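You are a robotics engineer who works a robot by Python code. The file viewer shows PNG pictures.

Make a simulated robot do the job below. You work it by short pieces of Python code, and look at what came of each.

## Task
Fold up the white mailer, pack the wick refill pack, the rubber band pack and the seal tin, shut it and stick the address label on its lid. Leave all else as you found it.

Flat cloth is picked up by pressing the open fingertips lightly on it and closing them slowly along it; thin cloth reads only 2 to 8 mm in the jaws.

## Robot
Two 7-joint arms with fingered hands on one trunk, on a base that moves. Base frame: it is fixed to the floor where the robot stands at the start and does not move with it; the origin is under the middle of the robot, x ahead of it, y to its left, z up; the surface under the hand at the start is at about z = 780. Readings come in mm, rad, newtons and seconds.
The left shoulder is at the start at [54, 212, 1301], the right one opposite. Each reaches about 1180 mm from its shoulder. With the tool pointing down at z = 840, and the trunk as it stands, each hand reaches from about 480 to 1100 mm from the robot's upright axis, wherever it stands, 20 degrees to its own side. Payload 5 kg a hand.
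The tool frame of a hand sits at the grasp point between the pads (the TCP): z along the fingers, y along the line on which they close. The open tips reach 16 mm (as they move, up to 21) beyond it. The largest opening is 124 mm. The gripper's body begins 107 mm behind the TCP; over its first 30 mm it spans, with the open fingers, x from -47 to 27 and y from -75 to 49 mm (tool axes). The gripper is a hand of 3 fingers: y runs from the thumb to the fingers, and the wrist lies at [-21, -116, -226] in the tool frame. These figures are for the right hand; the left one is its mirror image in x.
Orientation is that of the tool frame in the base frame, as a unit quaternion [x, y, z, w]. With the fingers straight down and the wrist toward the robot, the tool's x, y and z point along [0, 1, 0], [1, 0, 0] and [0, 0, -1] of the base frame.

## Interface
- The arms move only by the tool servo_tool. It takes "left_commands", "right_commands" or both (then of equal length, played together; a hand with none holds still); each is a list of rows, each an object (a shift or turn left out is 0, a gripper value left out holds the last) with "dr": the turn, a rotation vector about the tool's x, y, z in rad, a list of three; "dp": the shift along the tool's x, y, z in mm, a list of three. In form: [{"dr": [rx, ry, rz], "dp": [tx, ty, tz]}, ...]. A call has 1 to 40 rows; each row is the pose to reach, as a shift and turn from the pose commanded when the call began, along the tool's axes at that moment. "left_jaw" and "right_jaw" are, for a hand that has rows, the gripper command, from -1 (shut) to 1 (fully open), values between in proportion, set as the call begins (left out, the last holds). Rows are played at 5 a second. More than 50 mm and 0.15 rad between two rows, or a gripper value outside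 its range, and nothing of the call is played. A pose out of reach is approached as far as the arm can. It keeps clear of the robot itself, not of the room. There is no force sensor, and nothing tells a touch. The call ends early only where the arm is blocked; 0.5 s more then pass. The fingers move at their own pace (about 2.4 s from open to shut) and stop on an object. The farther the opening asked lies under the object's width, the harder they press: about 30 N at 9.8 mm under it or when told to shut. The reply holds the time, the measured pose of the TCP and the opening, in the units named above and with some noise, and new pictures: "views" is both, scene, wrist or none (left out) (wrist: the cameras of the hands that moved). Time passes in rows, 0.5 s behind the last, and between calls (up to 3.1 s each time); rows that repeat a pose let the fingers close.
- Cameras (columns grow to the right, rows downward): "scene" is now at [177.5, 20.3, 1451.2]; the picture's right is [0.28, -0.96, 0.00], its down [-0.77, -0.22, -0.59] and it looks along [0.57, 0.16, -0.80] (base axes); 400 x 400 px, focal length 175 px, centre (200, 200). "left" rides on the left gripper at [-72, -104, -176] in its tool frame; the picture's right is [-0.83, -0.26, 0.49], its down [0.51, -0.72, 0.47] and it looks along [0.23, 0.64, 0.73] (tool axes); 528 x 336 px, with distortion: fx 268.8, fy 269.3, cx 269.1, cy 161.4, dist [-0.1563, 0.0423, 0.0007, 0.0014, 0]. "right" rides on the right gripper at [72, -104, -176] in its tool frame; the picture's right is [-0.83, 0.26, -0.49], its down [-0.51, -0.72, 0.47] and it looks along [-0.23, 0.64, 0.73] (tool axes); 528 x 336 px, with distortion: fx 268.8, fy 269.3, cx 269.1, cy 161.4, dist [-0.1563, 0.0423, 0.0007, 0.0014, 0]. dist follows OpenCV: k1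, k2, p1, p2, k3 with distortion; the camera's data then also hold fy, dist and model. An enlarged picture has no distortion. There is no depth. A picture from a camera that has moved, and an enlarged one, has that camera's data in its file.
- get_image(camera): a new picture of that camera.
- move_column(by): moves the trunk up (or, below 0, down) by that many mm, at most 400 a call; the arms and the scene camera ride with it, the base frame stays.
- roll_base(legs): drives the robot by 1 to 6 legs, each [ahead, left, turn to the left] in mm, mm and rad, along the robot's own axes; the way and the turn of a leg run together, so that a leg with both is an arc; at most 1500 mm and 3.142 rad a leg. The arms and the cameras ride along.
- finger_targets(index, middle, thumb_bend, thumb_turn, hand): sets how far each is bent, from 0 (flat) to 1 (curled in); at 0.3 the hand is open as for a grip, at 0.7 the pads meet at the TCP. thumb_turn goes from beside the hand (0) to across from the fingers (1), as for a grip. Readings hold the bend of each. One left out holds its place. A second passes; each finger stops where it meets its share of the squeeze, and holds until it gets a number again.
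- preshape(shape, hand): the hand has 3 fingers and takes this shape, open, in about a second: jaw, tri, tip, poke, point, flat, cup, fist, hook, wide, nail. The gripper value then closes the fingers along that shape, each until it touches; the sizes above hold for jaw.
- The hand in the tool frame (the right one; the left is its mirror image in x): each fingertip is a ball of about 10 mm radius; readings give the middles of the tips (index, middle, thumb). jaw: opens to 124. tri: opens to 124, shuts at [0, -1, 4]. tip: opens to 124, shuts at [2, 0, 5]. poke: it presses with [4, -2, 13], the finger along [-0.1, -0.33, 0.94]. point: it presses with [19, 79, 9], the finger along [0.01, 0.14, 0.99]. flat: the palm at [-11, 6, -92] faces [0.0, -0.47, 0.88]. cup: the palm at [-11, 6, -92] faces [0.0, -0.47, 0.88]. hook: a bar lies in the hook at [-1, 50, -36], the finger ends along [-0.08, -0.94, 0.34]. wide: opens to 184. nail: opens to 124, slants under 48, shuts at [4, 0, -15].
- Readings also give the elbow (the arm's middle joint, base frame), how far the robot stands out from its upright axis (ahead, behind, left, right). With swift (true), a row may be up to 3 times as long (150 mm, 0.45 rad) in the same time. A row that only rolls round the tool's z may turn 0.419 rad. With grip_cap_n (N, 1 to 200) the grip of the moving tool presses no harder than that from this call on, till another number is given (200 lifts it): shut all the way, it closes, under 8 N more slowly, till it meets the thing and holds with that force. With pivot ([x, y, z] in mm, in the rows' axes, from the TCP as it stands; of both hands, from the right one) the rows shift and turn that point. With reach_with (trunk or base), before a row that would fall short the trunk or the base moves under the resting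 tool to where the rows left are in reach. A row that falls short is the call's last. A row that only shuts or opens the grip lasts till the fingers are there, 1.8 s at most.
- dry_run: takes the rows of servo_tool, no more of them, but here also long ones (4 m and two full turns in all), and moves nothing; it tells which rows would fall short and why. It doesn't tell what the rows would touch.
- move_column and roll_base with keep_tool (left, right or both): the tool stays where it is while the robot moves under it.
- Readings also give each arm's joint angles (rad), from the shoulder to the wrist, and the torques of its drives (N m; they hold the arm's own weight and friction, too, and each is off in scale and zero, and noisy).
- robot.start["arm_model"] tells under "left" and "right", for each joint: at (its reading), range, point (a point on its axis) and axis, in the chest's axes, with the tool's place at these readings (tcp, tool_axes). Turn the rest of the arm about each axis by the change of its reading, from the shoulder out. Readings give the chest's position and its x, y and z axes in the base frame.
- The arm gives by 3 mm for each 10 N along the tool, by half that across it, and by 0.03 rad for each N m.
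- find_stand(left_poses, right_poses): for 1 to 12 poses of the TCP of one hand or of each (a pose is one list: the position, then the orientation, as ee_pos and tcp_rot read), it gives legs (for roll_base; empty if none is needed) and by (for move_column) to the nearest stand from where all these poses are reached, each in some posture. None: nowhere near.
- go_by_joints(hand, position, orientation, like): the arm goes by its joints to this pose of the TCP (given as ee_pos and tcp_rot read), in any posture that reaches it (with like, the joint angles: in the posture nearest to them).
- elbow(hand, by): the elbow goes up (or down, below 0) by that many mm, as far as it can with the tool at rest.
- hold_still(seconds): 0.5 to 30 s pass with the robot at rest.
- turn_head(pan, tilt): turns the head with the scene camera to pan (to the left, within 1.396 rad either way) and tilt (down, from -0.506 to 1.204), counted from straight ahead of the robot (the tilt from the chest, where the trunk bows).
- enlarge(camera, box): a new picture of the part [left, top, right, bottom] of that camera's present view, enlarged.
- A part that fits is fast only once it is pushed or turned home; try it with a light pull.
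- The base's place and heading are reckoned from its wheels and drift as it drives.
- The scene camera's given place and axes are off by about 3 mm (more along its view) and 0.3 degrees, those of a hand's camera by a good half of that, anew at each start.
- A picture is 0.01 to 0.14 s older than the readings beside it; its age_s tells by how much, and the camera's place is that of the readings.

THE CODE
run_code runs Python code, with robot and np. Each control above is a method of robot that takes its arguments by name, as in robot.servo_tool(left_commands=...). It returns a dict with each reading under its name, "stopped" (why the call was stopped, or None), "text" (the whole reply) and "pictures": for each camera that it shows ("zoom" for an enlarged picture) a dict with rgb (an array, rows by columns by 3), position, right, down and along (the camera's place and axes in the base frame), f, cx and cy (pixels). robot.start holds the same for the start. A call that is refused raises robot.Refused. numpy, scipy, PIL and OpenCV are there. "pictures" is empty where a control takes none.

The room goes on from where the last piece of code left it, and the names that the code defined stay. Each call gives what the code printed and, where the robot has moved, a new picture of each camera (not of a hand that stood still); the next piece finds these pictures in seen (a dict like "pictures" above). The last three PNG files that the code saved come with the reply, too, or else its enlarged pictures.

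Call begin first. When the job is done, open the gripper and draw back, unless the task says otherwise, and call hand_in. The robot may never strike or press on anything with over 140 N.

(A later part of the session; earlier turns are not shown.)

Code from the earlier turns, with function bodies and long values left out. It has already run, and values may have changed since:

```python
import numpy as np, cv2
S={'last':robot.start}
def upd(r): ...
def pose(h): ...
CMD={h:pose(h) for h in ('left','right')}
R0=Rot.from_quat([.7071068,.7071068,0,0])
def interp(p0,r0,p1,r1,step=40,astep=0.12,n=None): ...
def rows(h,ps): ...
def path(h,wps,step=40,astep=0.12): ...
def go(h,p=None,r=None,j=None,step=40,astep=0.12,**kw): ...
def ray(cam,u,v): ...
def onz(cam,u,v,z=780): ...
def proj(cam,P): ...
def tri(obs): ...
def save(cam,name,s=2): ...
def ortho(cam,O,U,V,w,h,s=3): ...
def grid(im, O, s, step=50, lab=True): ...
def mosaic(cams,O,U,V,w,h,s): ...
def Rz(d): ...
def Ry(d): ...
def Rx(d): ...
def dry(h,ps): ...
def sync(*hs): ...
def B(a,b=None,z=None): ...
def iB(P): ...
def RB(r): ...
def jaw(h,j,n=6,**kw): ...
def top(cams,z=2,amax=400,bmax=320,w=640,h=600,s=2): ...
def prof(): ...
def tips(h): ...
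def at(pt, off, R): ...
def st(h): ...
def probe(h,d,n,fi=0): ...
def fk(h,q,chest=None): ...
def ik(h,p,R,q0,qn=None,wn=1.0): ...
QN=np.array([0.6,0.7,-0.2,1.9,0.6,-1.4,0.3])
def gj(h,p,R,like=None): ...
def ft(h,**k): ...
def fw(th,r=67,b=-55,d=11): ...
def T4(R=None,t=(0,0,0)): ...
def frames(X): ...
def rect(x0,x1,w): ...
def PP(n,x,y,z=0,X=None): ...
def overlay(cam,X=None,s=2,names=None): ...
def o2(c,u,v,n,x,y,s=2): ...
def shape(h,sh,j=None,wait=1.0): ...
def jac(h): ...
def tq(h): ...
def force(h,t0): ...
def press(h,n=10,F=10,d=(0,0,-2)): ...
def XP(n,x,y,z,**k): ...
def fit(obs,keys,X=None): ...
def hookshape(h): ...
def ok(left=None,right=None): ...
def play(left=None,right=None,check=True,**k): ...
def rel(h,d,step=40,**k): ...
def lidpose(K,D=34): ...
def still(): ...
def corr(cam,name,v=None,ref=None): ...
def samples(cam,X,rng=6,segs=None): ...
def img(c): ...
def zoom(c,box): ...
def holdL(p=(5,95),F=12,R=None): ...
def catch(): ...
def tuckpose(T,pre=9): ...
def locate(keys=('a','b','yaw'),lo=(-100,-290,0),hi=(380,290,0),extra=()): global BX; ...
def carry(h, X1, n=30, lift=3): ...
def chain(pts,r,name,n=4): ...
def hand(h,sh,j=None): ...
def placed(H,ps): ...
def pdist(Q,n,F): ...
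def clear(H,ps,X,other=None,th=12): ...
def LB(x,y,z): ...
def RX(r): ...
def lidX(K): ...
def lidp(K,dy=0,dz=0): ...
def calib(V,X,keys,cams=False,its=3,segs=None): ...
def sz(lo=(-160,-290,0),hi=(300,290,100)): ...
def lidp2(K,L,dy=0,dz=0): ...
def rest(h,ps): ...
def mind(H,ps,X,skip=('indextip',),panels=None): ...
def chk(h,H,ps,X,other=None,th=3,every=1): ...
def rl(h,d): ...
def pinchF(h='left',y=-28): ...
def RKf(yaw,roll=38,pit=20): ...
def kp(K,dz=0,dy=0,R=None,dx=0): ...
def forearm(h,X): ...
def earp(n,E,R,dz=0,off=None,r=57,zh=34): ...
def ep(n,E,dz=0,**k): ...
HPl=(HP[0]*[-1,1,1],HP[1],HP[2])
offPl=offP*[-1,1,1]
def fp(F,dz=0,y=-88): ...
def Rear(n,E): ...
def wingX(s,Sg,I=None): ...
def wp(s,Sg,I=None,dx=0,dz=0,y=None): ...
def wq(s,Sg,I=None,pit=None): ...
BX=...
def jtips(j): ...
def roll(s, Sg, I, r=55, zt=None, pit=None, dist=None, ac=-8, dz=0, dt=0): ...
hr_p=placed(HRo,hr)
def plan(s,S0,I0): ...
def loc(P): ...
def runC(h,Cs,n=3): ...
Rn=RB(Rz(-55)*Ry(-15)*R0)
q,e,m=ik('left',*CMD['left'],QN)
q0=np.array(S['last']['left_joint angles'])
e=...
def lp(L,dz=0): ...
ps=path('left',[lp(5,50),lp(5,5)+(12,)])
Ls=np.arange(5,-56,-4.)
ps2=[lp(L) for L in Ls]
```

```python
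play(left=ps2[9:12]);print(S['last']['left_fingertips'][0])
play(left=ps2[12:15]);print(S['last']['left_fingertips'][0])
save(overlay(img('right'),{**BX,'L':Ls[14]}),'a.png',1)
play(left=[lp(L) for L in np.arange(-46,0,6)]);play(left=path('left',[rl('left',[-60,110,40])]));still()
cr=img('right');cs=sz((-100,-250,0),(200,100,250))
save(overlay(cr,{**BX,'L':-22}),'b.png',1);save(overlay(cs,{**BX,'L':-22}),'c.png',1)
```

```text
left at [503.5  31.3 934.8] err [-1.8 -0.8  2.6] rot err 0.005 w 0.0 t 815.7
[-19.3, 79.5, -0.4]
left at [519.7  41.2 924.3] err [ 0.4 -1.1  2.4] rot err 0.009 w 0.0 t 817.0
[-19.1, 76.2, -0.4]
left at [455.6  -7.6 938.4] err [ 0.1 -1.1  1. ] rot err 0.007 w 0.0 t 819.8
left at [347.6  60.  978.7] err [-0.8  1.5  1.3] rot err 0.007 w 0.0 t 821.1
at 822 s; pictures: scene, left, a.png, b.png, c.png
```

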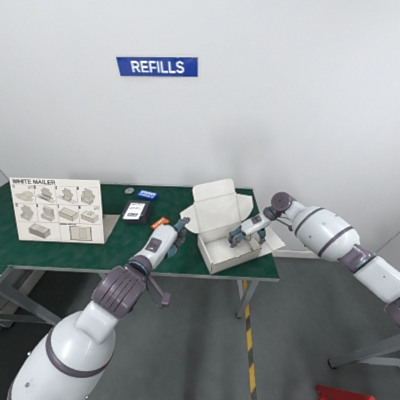

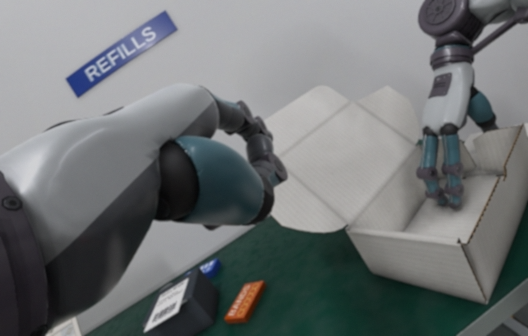

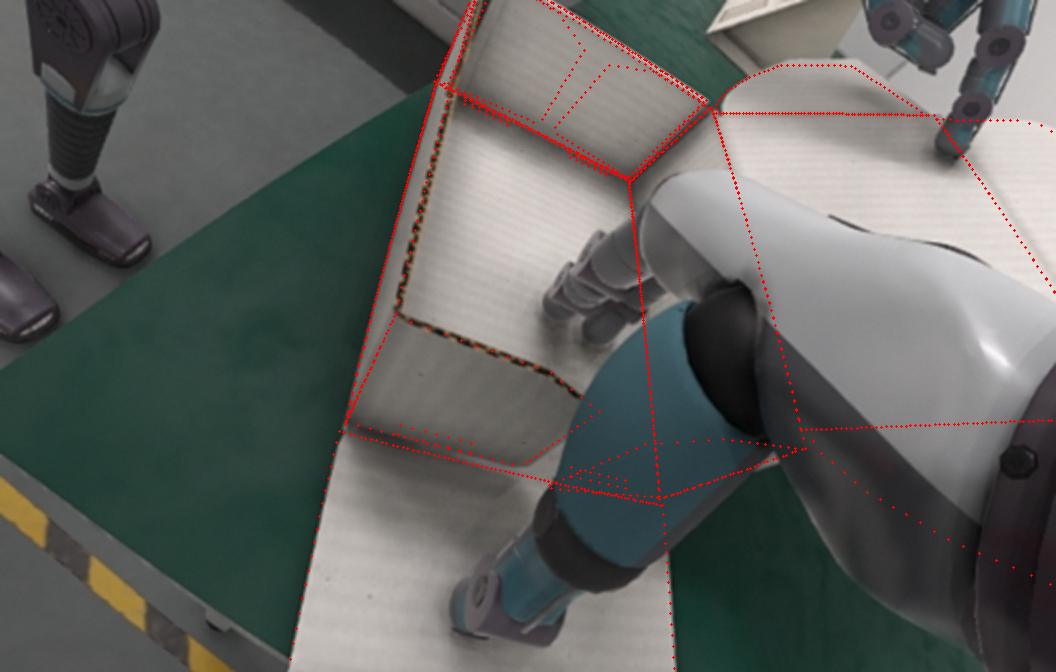

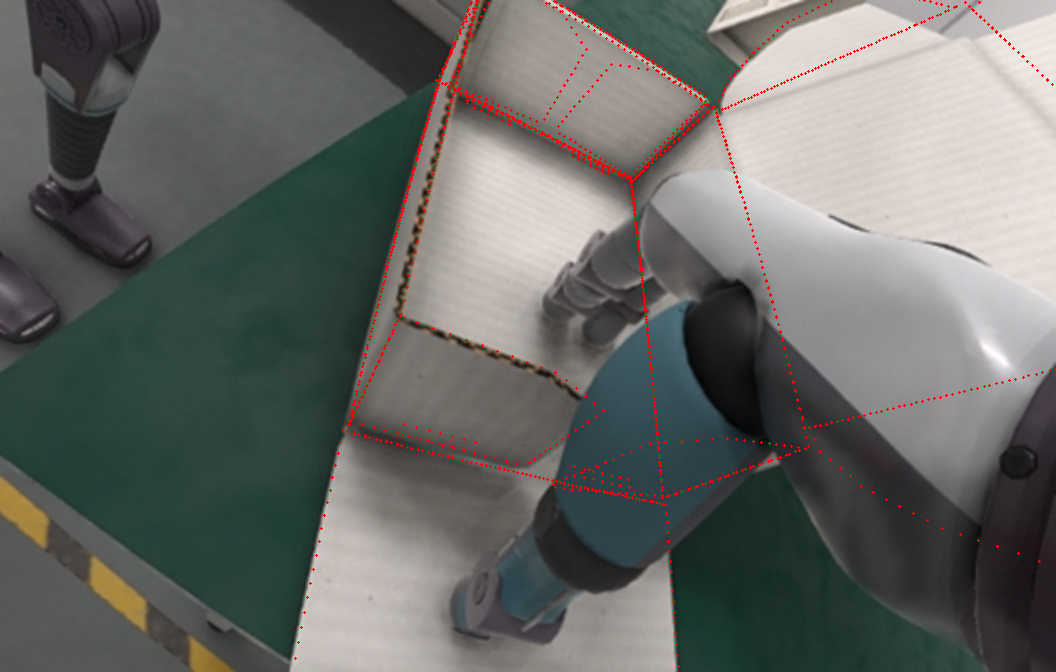

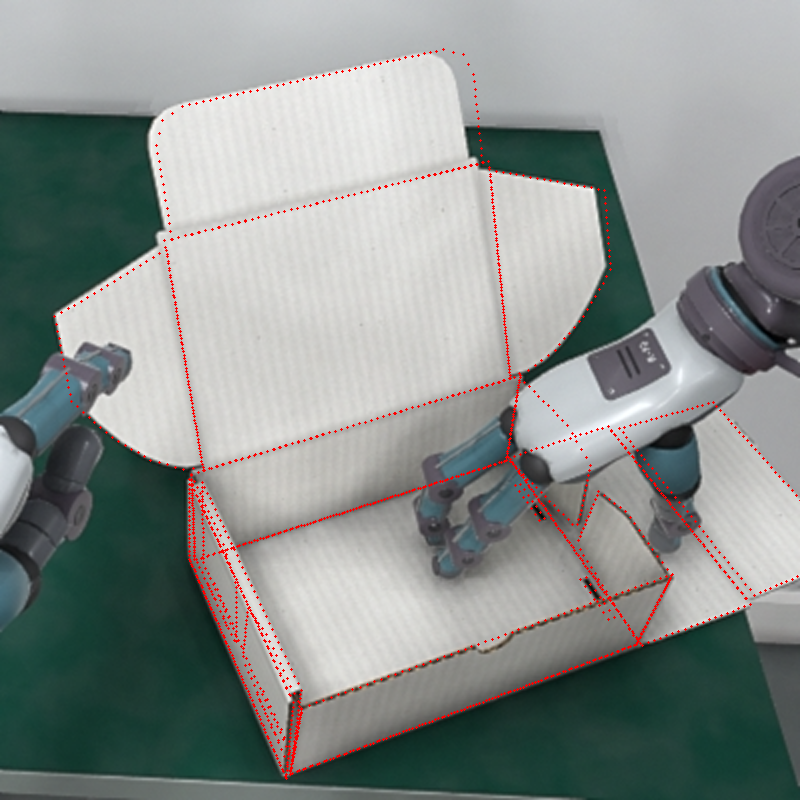

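```python
BX.update(L=-30,K=85.5)
rel('right',[0,0,105],step=20);play(right=path('right',[(B(0,-470,200),RB(Rz(70)*R0))]))
shape('left','jaw',-.3)
Rg=RX(Rz(-85)*R0);g=LB(-5,112,55)
Rg=RX(Rz(-90)*R0)
ps=path('left',[at(g+[0,0,85],[0,0,0],Rg),at(g,[0,0,0],Rg)+(20,)]);chk('left',hand('left','jaw',-.3),ps,BX,th=4)
play(left=ps);jaw('left',-1,8,grip_cap_n=15);print(S['last']['left_gripper_width'],loc(tips('left')))
carry('left',dict(a=0,b=-98,yaw=-6),24)
jaw('left',-.3,6,grip_cap_n=200);rel('left',[0,0,90]);still()
cs=sz((-100,-380,0),(200,100,250));cr=img('right')
save(overlay(cs),'a.png',1);save(overlay(cr),'b.png',1)
```

```text
right at [ 515.5 -224.5  892. ] err [ 1.6 -0.2  2. ] rot err 0.001 w 119.8 t 825.4
right at [ 536.6 -482.2  982.9] err [2.4 0.5 2.9] rot err 0.003 w 119.8 t 827.3
left jaw [0.56, 0.56, 0.56, 1.0] [[-7.9, 31.1, 5.0], [14.8, 31.3, 5.4], [-0.6, -31.9, 3.3]]
left at [407.4 -40.7 836.1] err [ 1.5 -2.4  1.1] rot err 0.006 w 43.3 t 835.6
4.5 [[-14.5  99.   50.6]
 [ 10.8  98.8  50.6]
 [ -5.1 123.3  52.3]]
left at [462.3  -3.9 836.3] err [-0.4  0.2  1.3] rot err 0.007 w 5.3 t 844.3
left at [462.8  -4.7 926.9] err [ 0.1 -0.6  1.9] rot err 0.007 w 43.3 t 848.6
at 849 s; pictures: scene, right, left, a.png, b.png
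```

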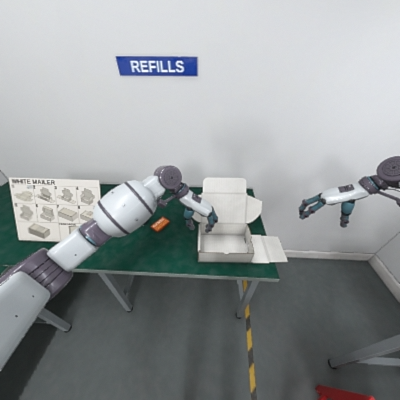

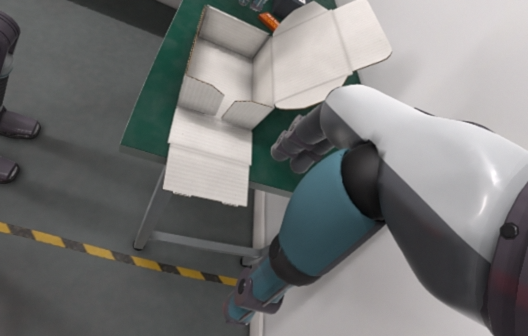

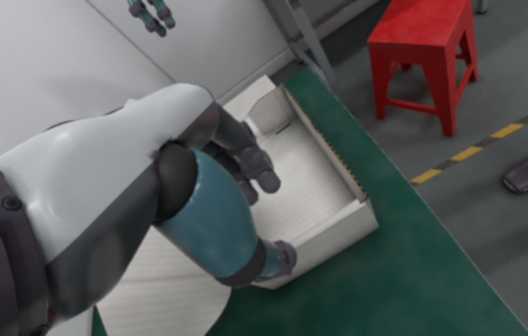

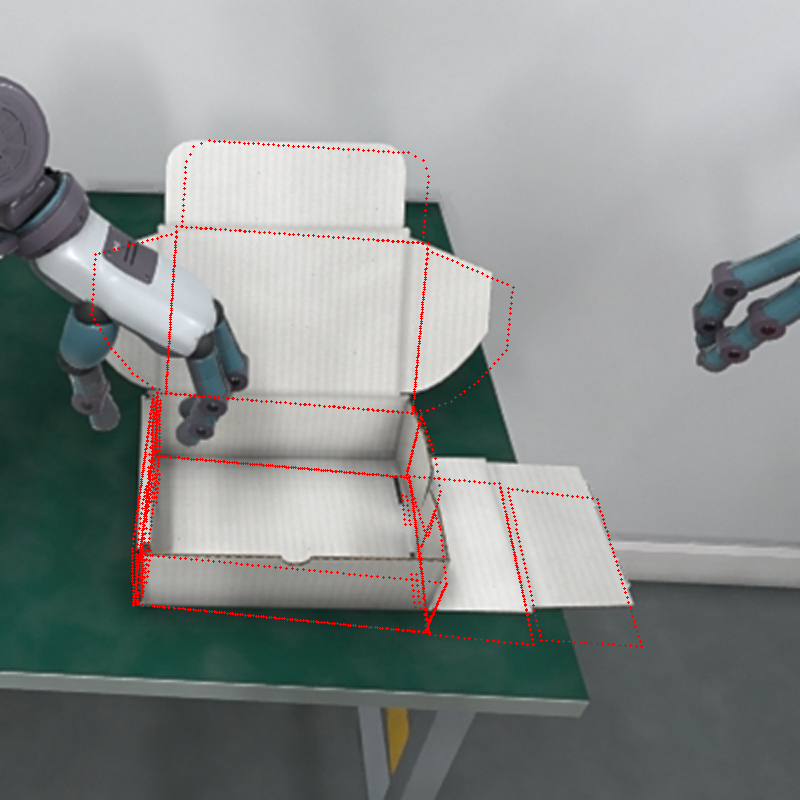

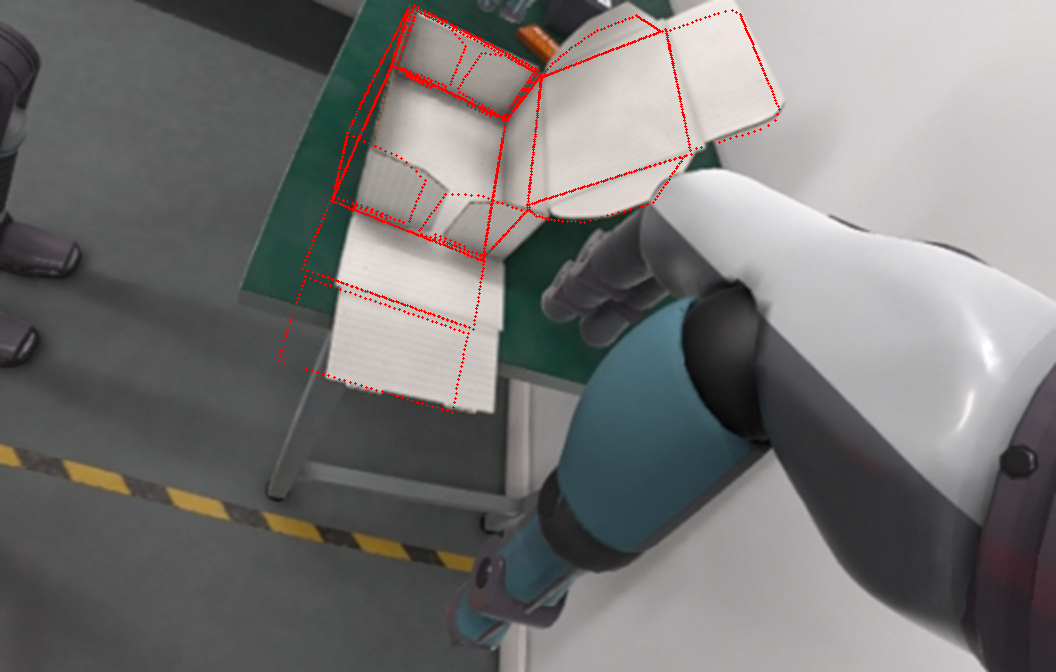

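```python
BX=fit([o2(cs,579,467,'IR',76,68.5),o2(cs,632,604,'IR',76,-68.5),o2(cs,486,458,'SR',79,76),o2(cs,449,560,'F',78.5,112.5),o2(cs,136,605,'base',-74.5,115.5),o2(cs,491,274,'DR',69,115),o2(cs,408,228,'L',144.5,-105),o2(cs,409,395,'K',78.5,-112.5),o2(cr,327,377,'IR',76,-68.5),o2(cr,493,412,'IR',76,68.5),o2(cr,372,150,'F',78.5,112.5),o2(cr,550,218,'K',78.5,-112.5)],['a','b','yaw','F','K','L','DR'])
jaw('left',1,10);HLo=hand('left','jaw',1)
hl=at(LB(-8,112,19),[0,0,4],RX(Rz(-82)*Ry(1)*R0))
ps=path('left',[(hl[0]+[0,0,100],hl[1]),hl+(25,)]);chk('left',HLo,ps,BX,th=6)
play(left=ps);rel('left',[0,0,-6],quiet=True);press('left',8,19)
hl_p=placed(HLo,hl)
offT=hookshape('right');HH=hand('right','hook')
def wq(s,Sg,I=None,pit=None,dx=0,dz=0):
    g=1 if s=='L' else -1;X=wingX(s,Sg,I)
    if pit is None: pit=np.interp(Sg,[0,40,90],[42,35,30])
    return at(PP('I'+s,65+dx+np.interp(Sg,[5,30],[0,-5]),g*12,-11.5+dz,X),offT,RX(Rz(-90*g)*Ry(-pit)*R0))
ps=path('right',[wq('R',0,dx=50,dz=110),wq('R',0,dx=50,dz=-8),wq('R',0,dz=-8)+(12,)]);chk('right',HH,ps,BX,th=6)
seq=[(s,min(.8*s,21)) for s in np.arange(0,91,3.)]+[(90,i) for i in np.arange(26,71,4.)]
ps2=[wq('R',*s) for s in seq];chk('right',HH,ps2,lambda i:wingX('R',*seq[i]),hl_p,th=8,every=4)
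print(ok(right=ps+ps2))
```

```text
{'a': 10.9, 'b': -97.6, 'yaw': -0.9, 'F': 86.0, 'K': 83.7, 'L': -22.2, 'DR': 35.0} res [-0.8 -0.5  0.6  0.2 -1.1 -0.   0.2 -1.   2.  -0.9 -0.2 -0.4  0.9 -0.1 -0.8 -1.1 -1.3  0.8 -0.3  0.6 -0.5 -1.6 -0.2 -2.3]
left 5 middletip/base:5 indextip/base:5
left at [461.7  -3.4 803.6] err [1.1 0.4 0.6] rot err 0.006 w 117.2 t 858.2
cmd [ 4.7 14.5 15. ] err [-0.7 -1.6  5.1] tipz [16.1 14.8 18.8] F [ 0.8 -0.6 -3.6]
cmd [ 4.7 14.5 13. ] err [ 0.4 -1.2  6. ] tipz [15.4 14.8 17.2] F [ 1.6 -2.1 -6.4]
cmd [ 4.7 14.5 11. ] err [ 0.6 -1.5  7.8] tipz [15.3 14.7 16.9] F [ 1.4 -1.  -8.5]
cmd [ 4.7 14.5  9. ] err [ 0.6 -1.   8.4] tipz [15.1 13.7 14.3] F [  2.1  -3.7 -14.1]
cmd [ 4.7 14.5  7. ] err [ 0.6 -1.1 10.2] tipz [15.  13.7 13.9] F [  0.   -2.4 -14.2]
cmd [ 4.7 14.5  5. ] err [ 0.1 -0.3 11.5] tipz [14.7 14.5 12.8] F [  0.4  -3.1 -17.3]
cmd [ 4.7 14.5  3. ] err [-0.2 -0.6 13.4] tipz [14.9 14.7 12.4] F [  0.9  -3.9 -20.5]
right nail [0.66, 0.93, 0.48, 1.0] [[4.8, 32.4, -15.6], [-12.7, -4.8, -55.4], [2.5, -31.8, -15.7]]
[[15.9, 119.2, -31.0], [-14.7, 130.9, -23.9], [2.7, -33.0, -16.4]]
right 0 thumbtip/IR:0
right 4 thumbtip/IR:0
right 8 thumbtip/IR:0
right 12 thumbtip/IR:0
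right 16 thumbtip/IR:0
right 20 thumbtip/IR:0
right 24 thumbtip/IR:0
right 28 thumbtip/IR:0
right 32 thumbtip/IR:0
right 36 thumbtip/IR:0
right 40 thumbtip/IR:0 thumb/IR:3
True
at 873 s; pictures: scene, right, left
```

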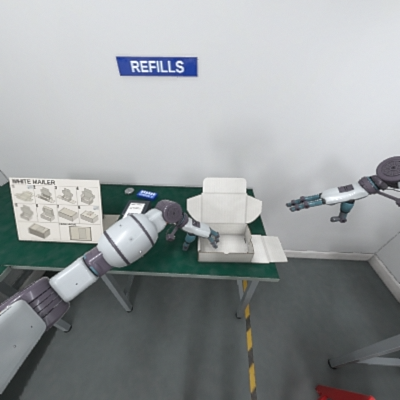

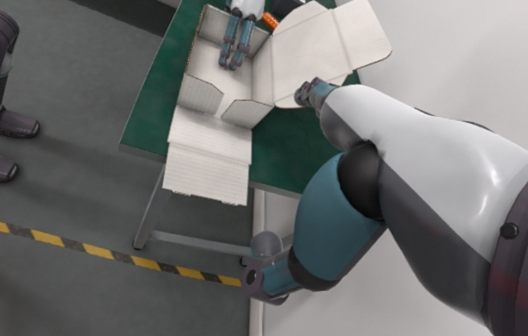

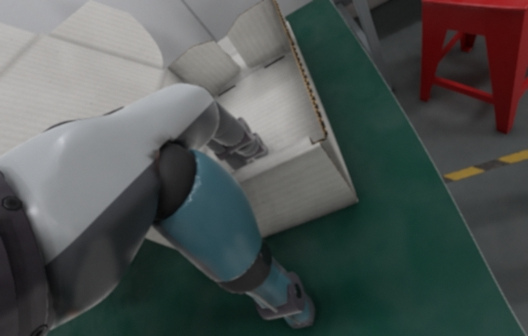

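```python
cr=img('right');save(overlay(cr),'c.png',1)
play(right=ps);play(right=ps2[:21]);st('right')
save(overlay(img('left'),wingX('R',*seq[20])),'a.png',1);save(overlay(sz((-90,-300,0),(100,-100,150)),wingX('R',*seq[20])),'b.png',1)
```

```text
right at [ 510.5 -342.5  771.9] err [1.4 0.3 0.5] rot err 0.002 w 137.7 t 879.8
right at [ 496.7 -254.4  918.5] err [0.6 0.2 1.3] rot err 0.006 w 138.2 t 884.4
right bend [0.0, 0.0, 0.36, 1.0] tips(tool) [[15.9, 119.2, -31.0], [-14.7, 130.9, -23.9], [1.8, -33.2, -16.0]] 
  tips(work) [[-14.9, -154.8, 229.0], [16.0, -141.7, 229.4], [-2.6, -275.2, 134.0]] q [0.866, 0.843, -0.51, 1.48, 2.133, -1.339, -1.415]
at 885 s; pictures: scene, right, c.png, a.png, b.png
```

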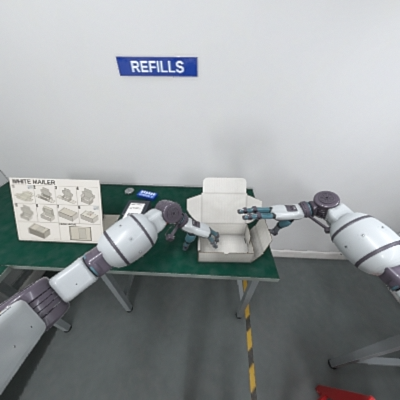

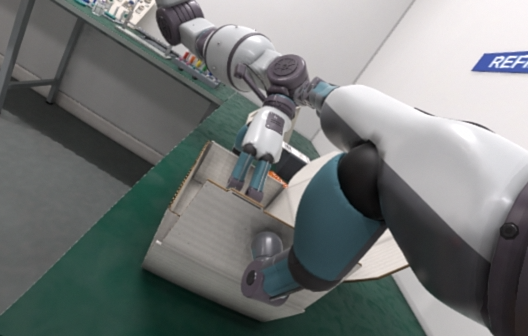

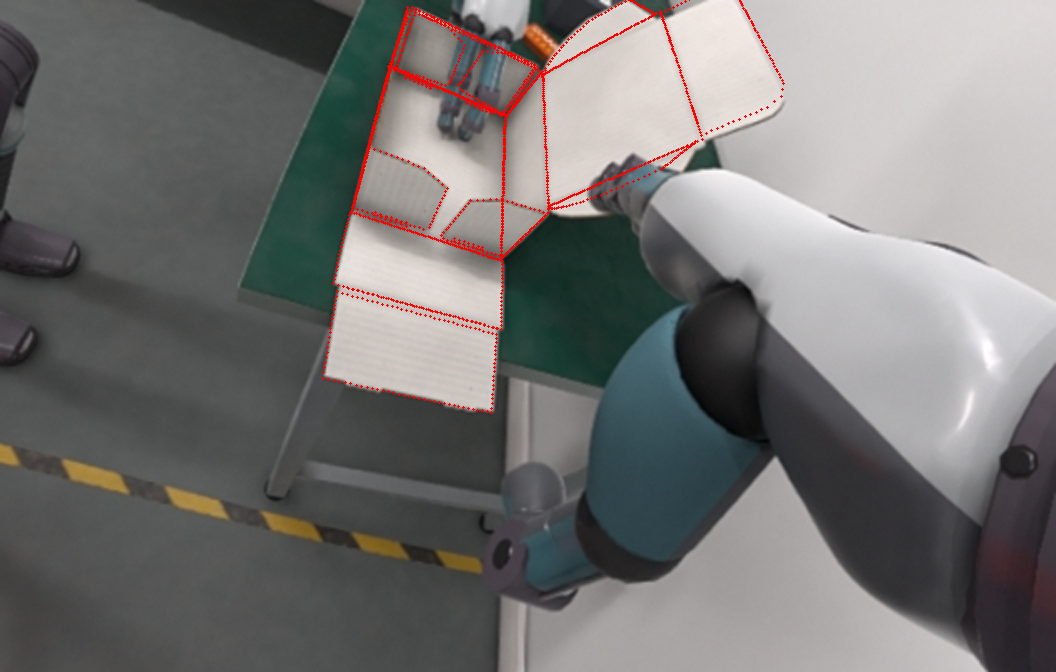

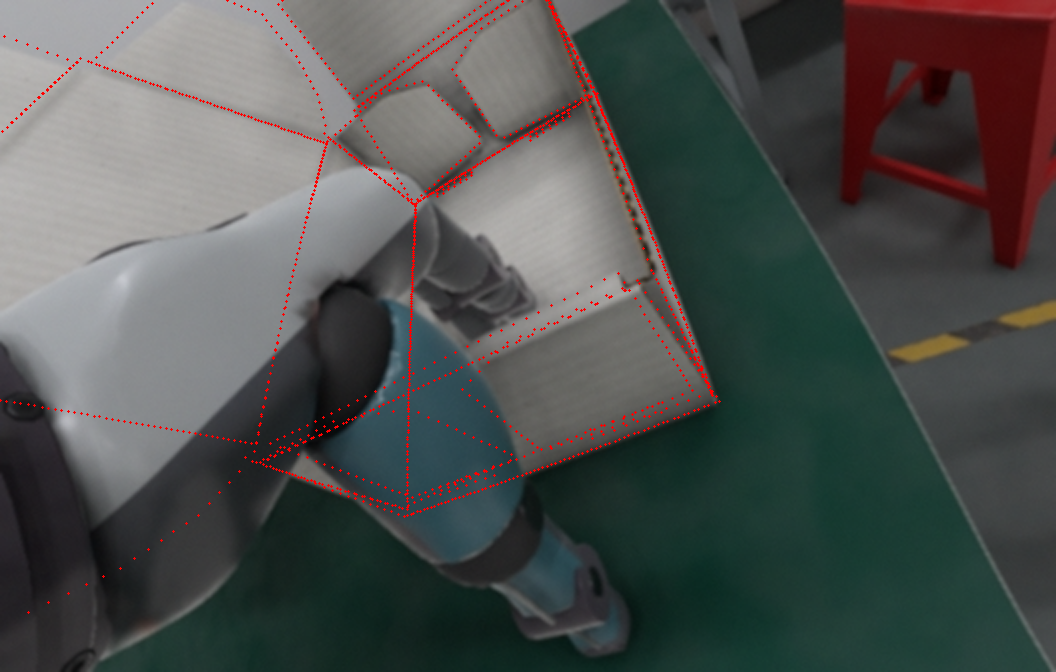

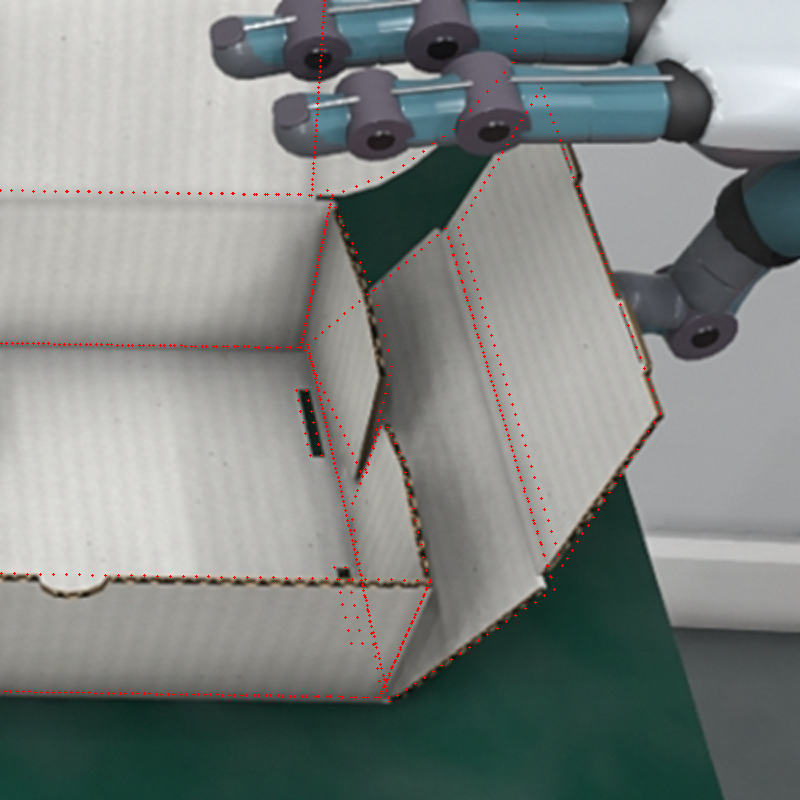

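```python
BX.update(K=85.5,L=-28,DR=18,a=10.2)
play(right=ps2[21:]);st('right')
save(overlay(img('left'),wingX('R',90,70)),'a.png',1)
back=[(90-40*k,70-55*k) for k in np.linspace(0,1,14)[1:]]
play(right=[wq('R',*s,pit=30) for s in back]);play(right=path('right',[rl('right',[0,-90,70])]))
shape('right','jaw',.16)
BX.update(SR=64,IR=33)
cs=sz((-90,-300,0),(100,-100,150));save(overlay(cs),'b.png',1);save(overlay(img('left')),'c.png',1)
```

```text
right at [ 479.7 -137.3  900.9] err [ 0.9 -0.2  2. ] rot err 0.001 w 138.1 t 891.8
right bend [0.0, 0.0, 0.37, 1.0] tips(tool) [[15.9, 119.2, -31.0], [-14.7, 130.9, -23.9], [1.8, -33.2, -16.0]] 
  tips(work) [[-12.6, -32.4, 207.3], [18.2, -19.1, 207.0], [-0.3, -157.0, 118.2]] q [0.913, 0.738, -0.632, 1.58, 1.977, -1.187, -1.272]
right at [ 500.4 -280.9  899.7] err [1.  1.  0.9] rot err 0.004 w 137.3 t 895.3
right at [ 513.8 -371.5  970.4] err [ 1.3 -0.6  1.6] rot err 0.004 w 137.3 t 896.3
right jaw [0.47, 0.47, 0.47, 0.99] [[8.0, 45.0, 5.1], [-15.2, 45.5, 4.4], [0.1, -46.6, 4.3]]
at 901 s; pictures: scene, right, a.png, b.png, c.png
```

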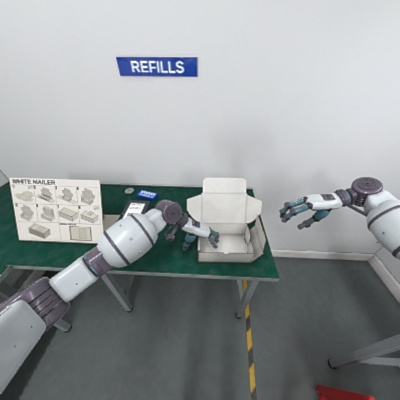

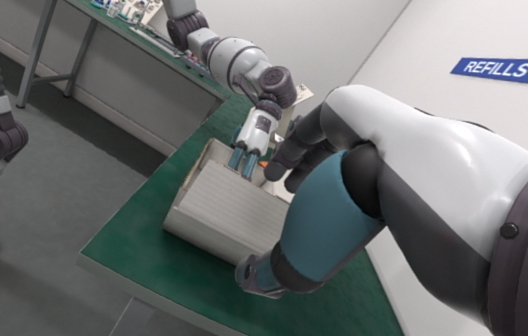

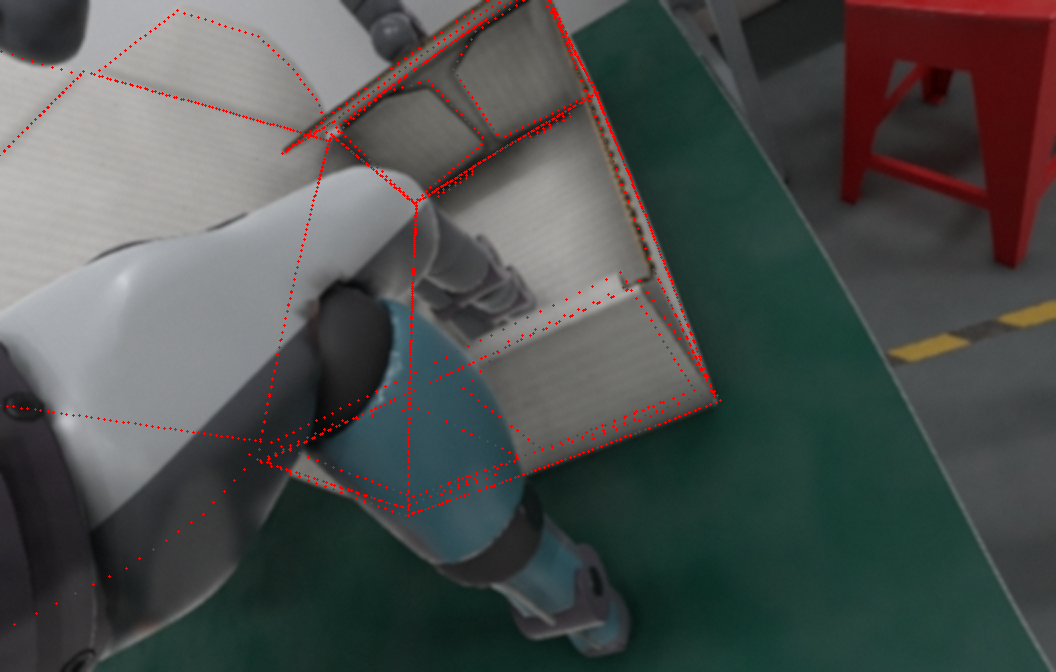

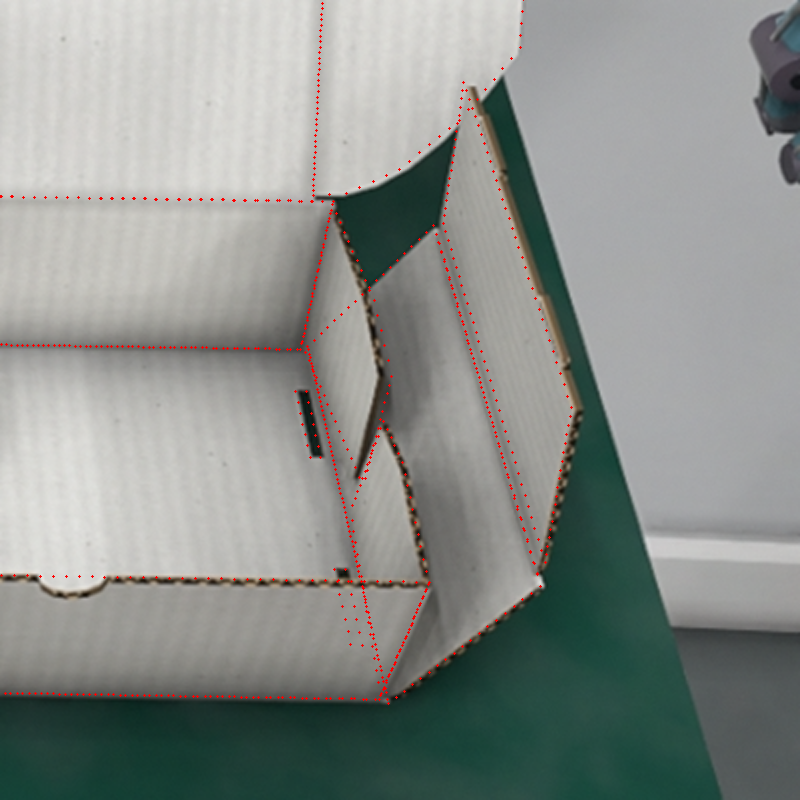

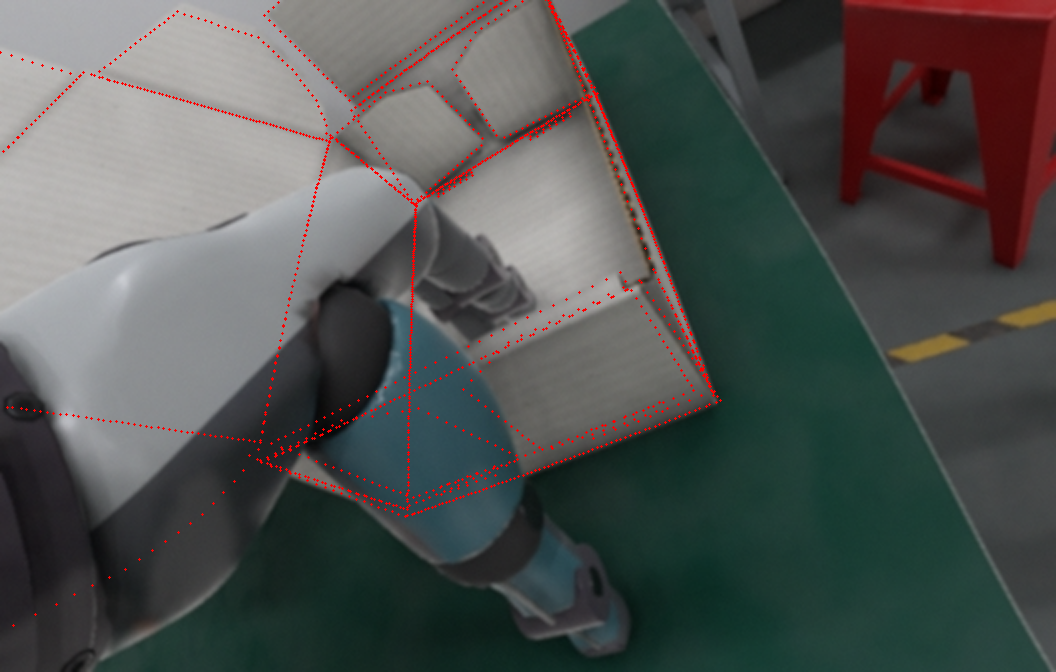

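```python
def plan(s,S0,I0):
    A=[roll(s,S0,I0,r=64,pit=45,dist=93,dz=-35)[0],roll(s,S0,I0,r=64,pit=45,dist=93,dz=-6)[0]]
    Bp=[roll(s,S0+(90-S0)*k,I0+(66-I0)*k,r=64-4*k,pit=45,dist=93)[0] for k in np.linspace(0,1,12)]+[roll(s,90,66+24*k,r=60-5*k,pit=45-12*k,dist=93)[0] for k in np.linspace(0,1,7)[1:]]
    C=[(I,)+roll(s,90,I,r=np.interp(I,[150,180],[55,49]),zt=np.interp(I,[90,120,150,180],[48,46,38,37]),dt=.5)[:2] for I in np.arange(90,181,7.5)]
    return A,Bp,C
A,Bp,C=plan('R',64,32)
ps=path('right',[A[0],A[1]+(10,)]);chk('right',hand('right','jaw',.16),ps,BX,th=5)
for I,p_,j in C[::4]: print(I,clear(hand('right','jaw',j),p_,wingX('R',90,I),hl_p,th=1))
if ok(right=ps+Bp+[c[1] for c in C]):
    play(right=ps+Bp);a=img('left')
    runC('right',[c for c in C if c[0]<=150])
    save(overlay(a,wingX('R',90,90)),'a.png',1);save(overlay(img('left'),wingX('R',90,150)),'b.png',1);save(overlay(sz((-90,-300,0),(100,-100,150)),wingX('R',90,150)),'c.png',1)
```

```text
90.0 middletip/IR:-1 indextip/IR:-1
120.0 middletip/IR:-1 indextip/IR:-1 thumbtip/SR:1
150.0 middletip/IR:-1 indextip/IR:-1 thumbtip/SR:1
180.0 middletip/IR:-1 indextip/IR:-1 thumbtip/SR:1
right at [ 492.8 -209.4  856.9] err [2.5 1.3 2.4] rot err 0.010 w 71.6 t 907.9
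90.0 0.06 66.1 [[-15.4, -54.7, 96.5], [8.3, -55.1, 96.4], [-5.7, -128.2, 49.2]] [1.4 0.4 0.5]
97.5 0.02 63.8 [[-15.5, -54.5, 91.7], [7.9, -53.9, 89.7], [-6.1, -128.5, 50.4]] [1.1 0.6 3.1]
105.0 -0.03 57.6 [[-15.2, -55.1, 81.3], [8.9, -53.7, 81.9], [-6.0, -125.4, 50.3]] [1.7 1.2 2.1]
112.5 -0.08 57.7 [[-15.1, -55.0, 75.4], [8.9, -53.3, 76.5], [-5.8, -127.5, 50.0]] [1.9 0.6 3.1]
120.0 -0.14 50.7 [[-15.8, -60.1, 65.9], [9.6, -57.8, 67.7], [-5.5, -126.7, 49.8]] [ 1.6 -0.2  1.3]
127.5 -0.2 49.9 [[-15.4, -60.7, 58.7], [9.8, -58.5, 60.2], [-5.7, -127.8, 45.5]] [1.9 0.1 0.6]
135.0 -0.27 44.3 [[-16.9, -63.4, 54.3], [8.3, -62.6, 55.0], [-6.6, -125.7, 46.0]] [0.7 0.2 2.5]
142.5 -0.35 39.8 [[-16.1, -67.6, 49.8], [6.7, -66.1, 49.1], [-9.1, -124.6, 45.0]] [0.3 1.2 4. ]
150.0 -0.43 33.8 [[-14.8, -73.8, 43.7], [8.6, -71.8, 42.7], [-5.8, -124.6, 41.5]] [1.6 0.9 2.8]
at 919 s; pictures: scene, right, a.png, b.png, c.png
```

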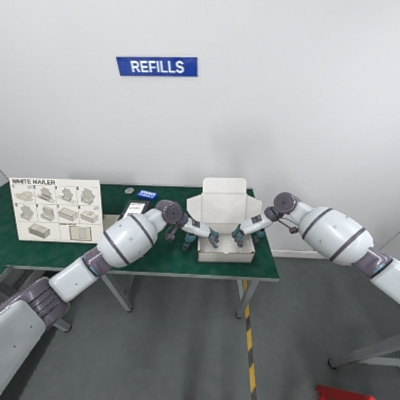

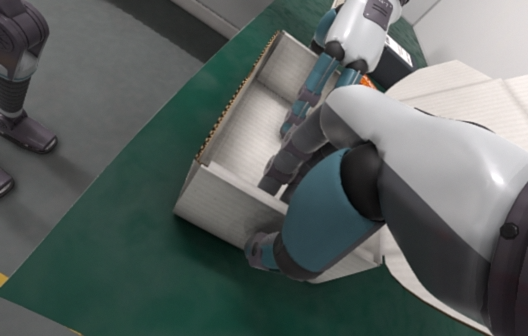

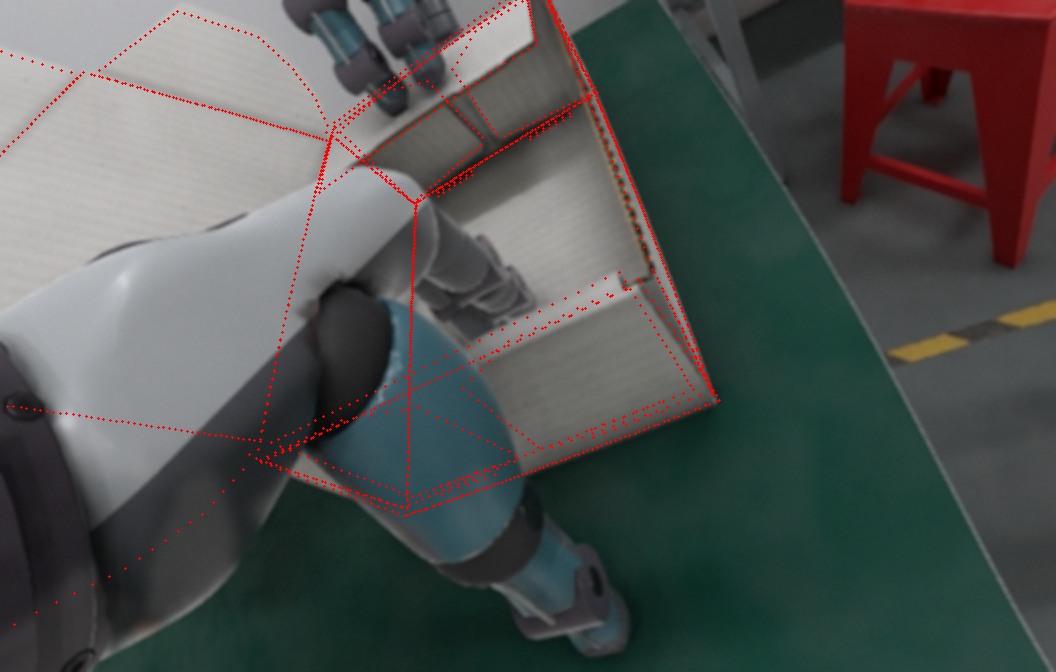

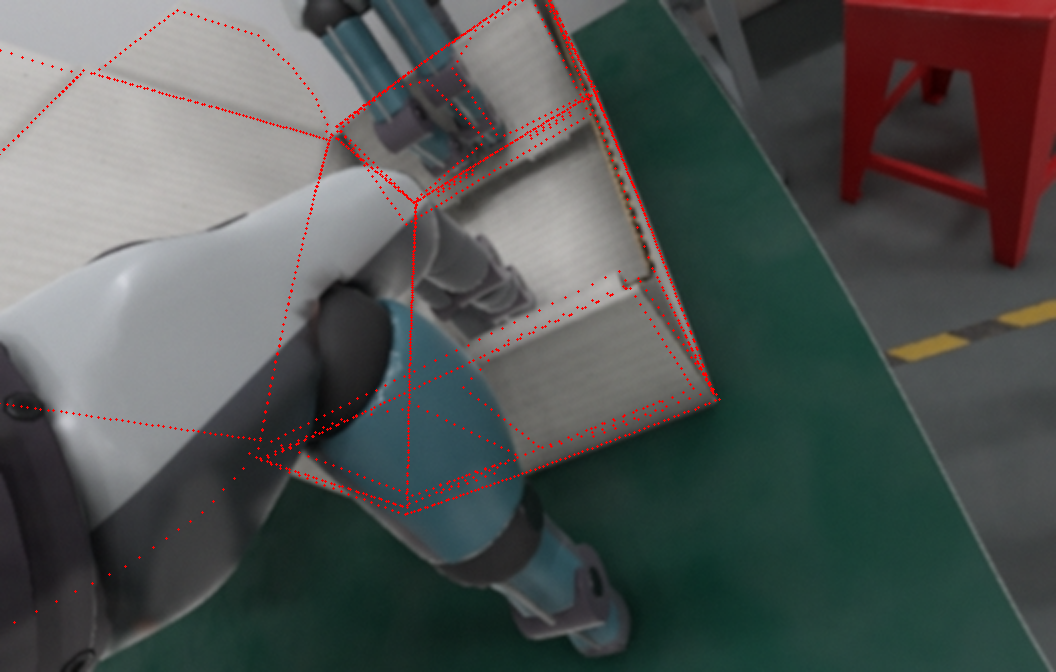

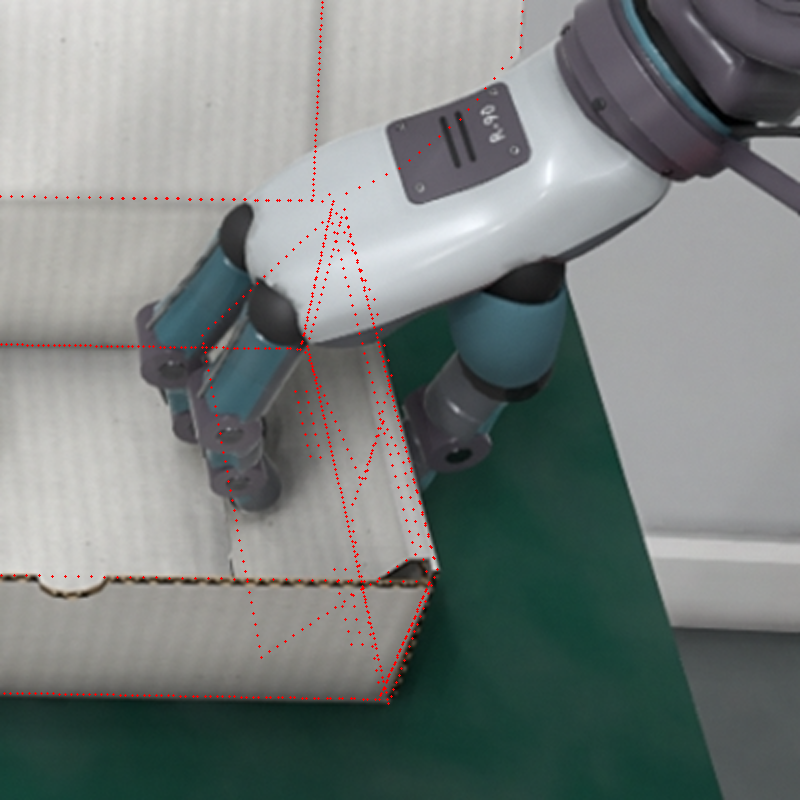

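```python
runC('right',[c for c in C if c[0]>150])
jaw('right',-1,6);print(S['last']['right_gripper_width'],loc(tips('right')).round(1).tolist())
p,q=CMD['right'];e=pose('right')[0]-p
go('right',p+e*[0,0,1],step=3);print(S['last']['right_gripper_width'],loc(tips('right')).round(1).tolist())
b=zoom('left',[203,30,313,110]);save(b,'a.png',2.2)
save(sz((-70,-230,0),(90,-150,60)),'b.png',2)
```

```text
157.5 -0.53 25.4 [[-15.4, -83.1, 37.4], [8.8, -80.8, 39.0], [-5.9, -127.3, 40.7]] [ 1.7 -1.2  2.4]
165.0 -0.63 23.8 [[-14.3, -87.1, 36.4], [9.4, -85.4, 37.0], [-6.3, -126.0, 40.1]] [1.8 0.1 2.3]
172.5 -0.74 20.0 [[-15.3, -88.9, 37.0], [9.1, -87.3, 36.1], [-6.7, -124.5, 42.1]] [0.8 3.1 3.5]
180.0 -0.84 13.8 [[-15.9, -101.1, 34.6], [9.7, -100.5, 36.0], [-6.6, -125.1, 40.9]] [ 1.6 -0.8  1.8]
10.9 [[-15.5, -101.1, 35.4], [8.6, -101.5, 35.2], [-6.7, -124.9, 41.0]]
right at [ 493.7 -225.6  820.4] err [ 1.3 -0.7  0.2] rot err 0.004 w 11.0 t 928.3
11.0 [[-15.7, -101.2, 35.6], [9.4, -101.0, 35.5], [-7.5, -124.0, 41.2]]
at 929 s; pictures: scene, right, a.png, b.png
```

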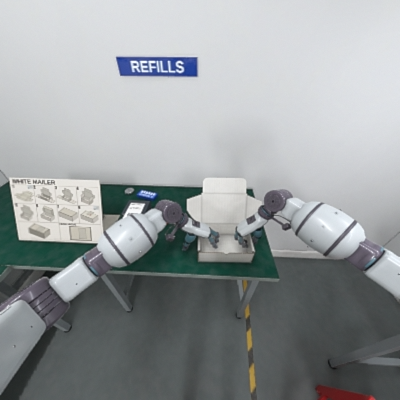

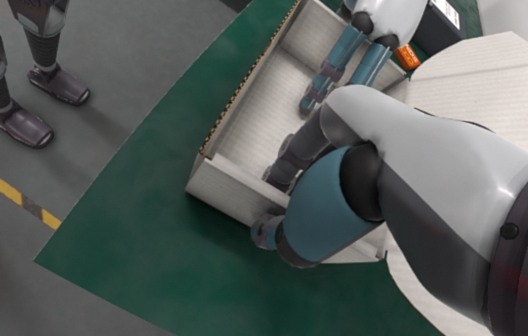

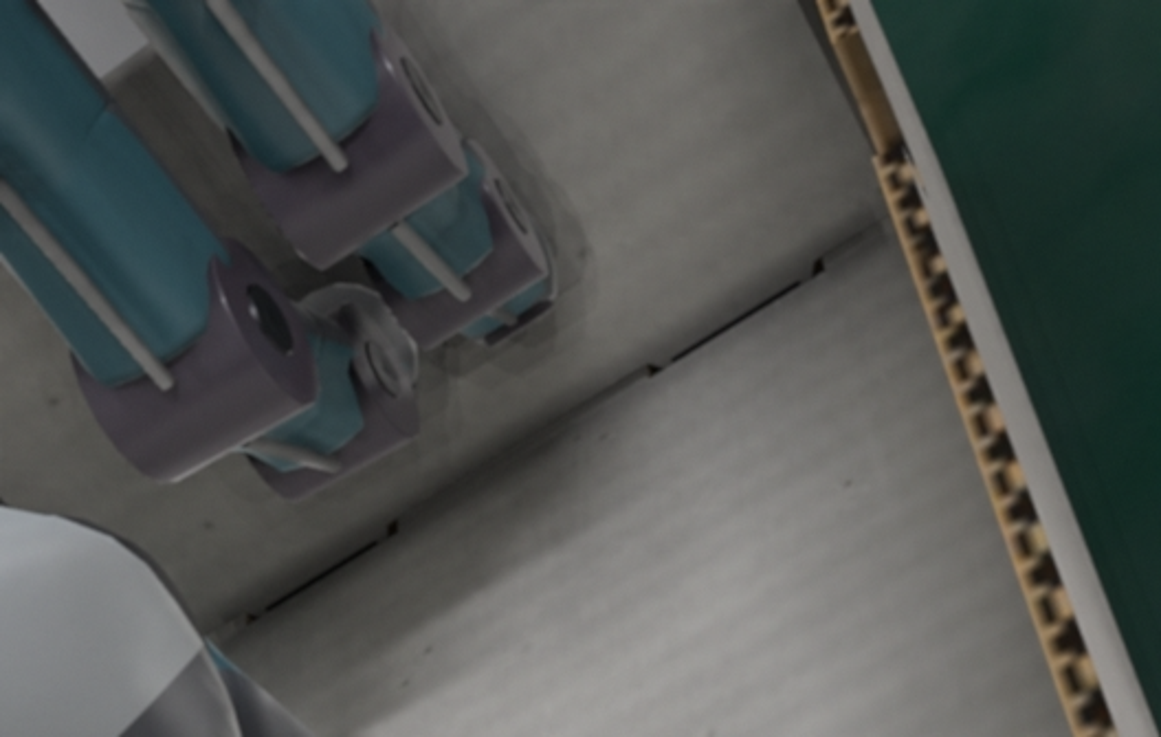

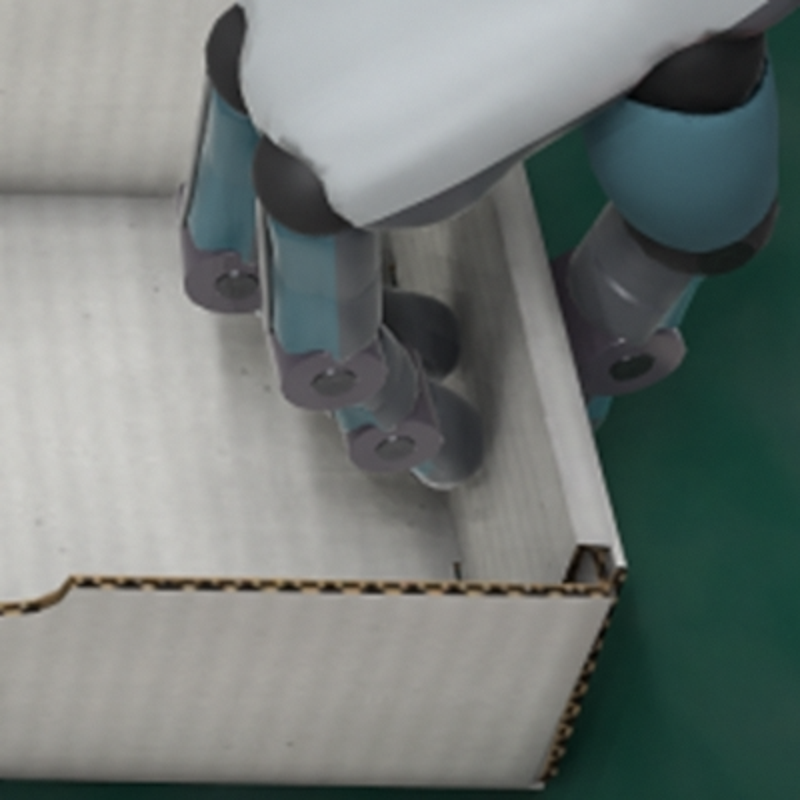

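```python
jaw('right',-.75,4);jaw('right',-.45,4)
rel('right',[0,0,75],step=15);BX.update(SR=90,IR=180,FR=90,KR=90)
play(right=path('right',[rl('right',[0,-70,30]),(LB(0,-230,170)@np.eye(3) if False else B(LB(0,-230,170)),RB(Rz(65)*R0))]))
rel('left',[0,0,110],step=20)
play(left=path('left',[(B(LB(0,200,170)),RB(Rz(-65)*R0))]));still()
cr=img('right');cl=img('left')
def zp(c,P,w=50,asp=336/528):
    cam=img(c);u,v=proj(cam,B(P))[0];H,Wd=cam['rgb'].shape[:2];h=w*H/Wd;u=np.clip(u,w,Wd-w);v=np.clip(v,h,H-h);return zoom(c,[u-w,v-h,u+w,v+h])
a=zp('right',LB(0,108,5));b=zp('left',LB(0,-108,5))
save(np.vstack([cv2.resize(a['rgb'],(800,510)),cv2.resize(b['rgb'],(800,510))]),'a.png',1)
save(overlay(sz((-90,-280,0),(200,80,200))),'b.png',1)
```

```text
right at [ 494.3 -224.6  897.2] err [1.9 0.3 2. ] rot err 0.005 w 35.5 t 934.9
right at [ 519.  -341.6  952. ] err [ 1.5 -0.5  2. ] rot err 0.005 w 35.5 t 936.6
left at [460.9  -5.3 893.2] err [ 0.3 -1.5  0.2] rot err 0.005 w 117.2 t 938.4
left at [454.9  84.  951.5] err [-0.2 -0.4  1.5] rot err 0.005 w 117.2 t 939.6
at 941 s; pictures: scene, right, left, a.png, b.png
```

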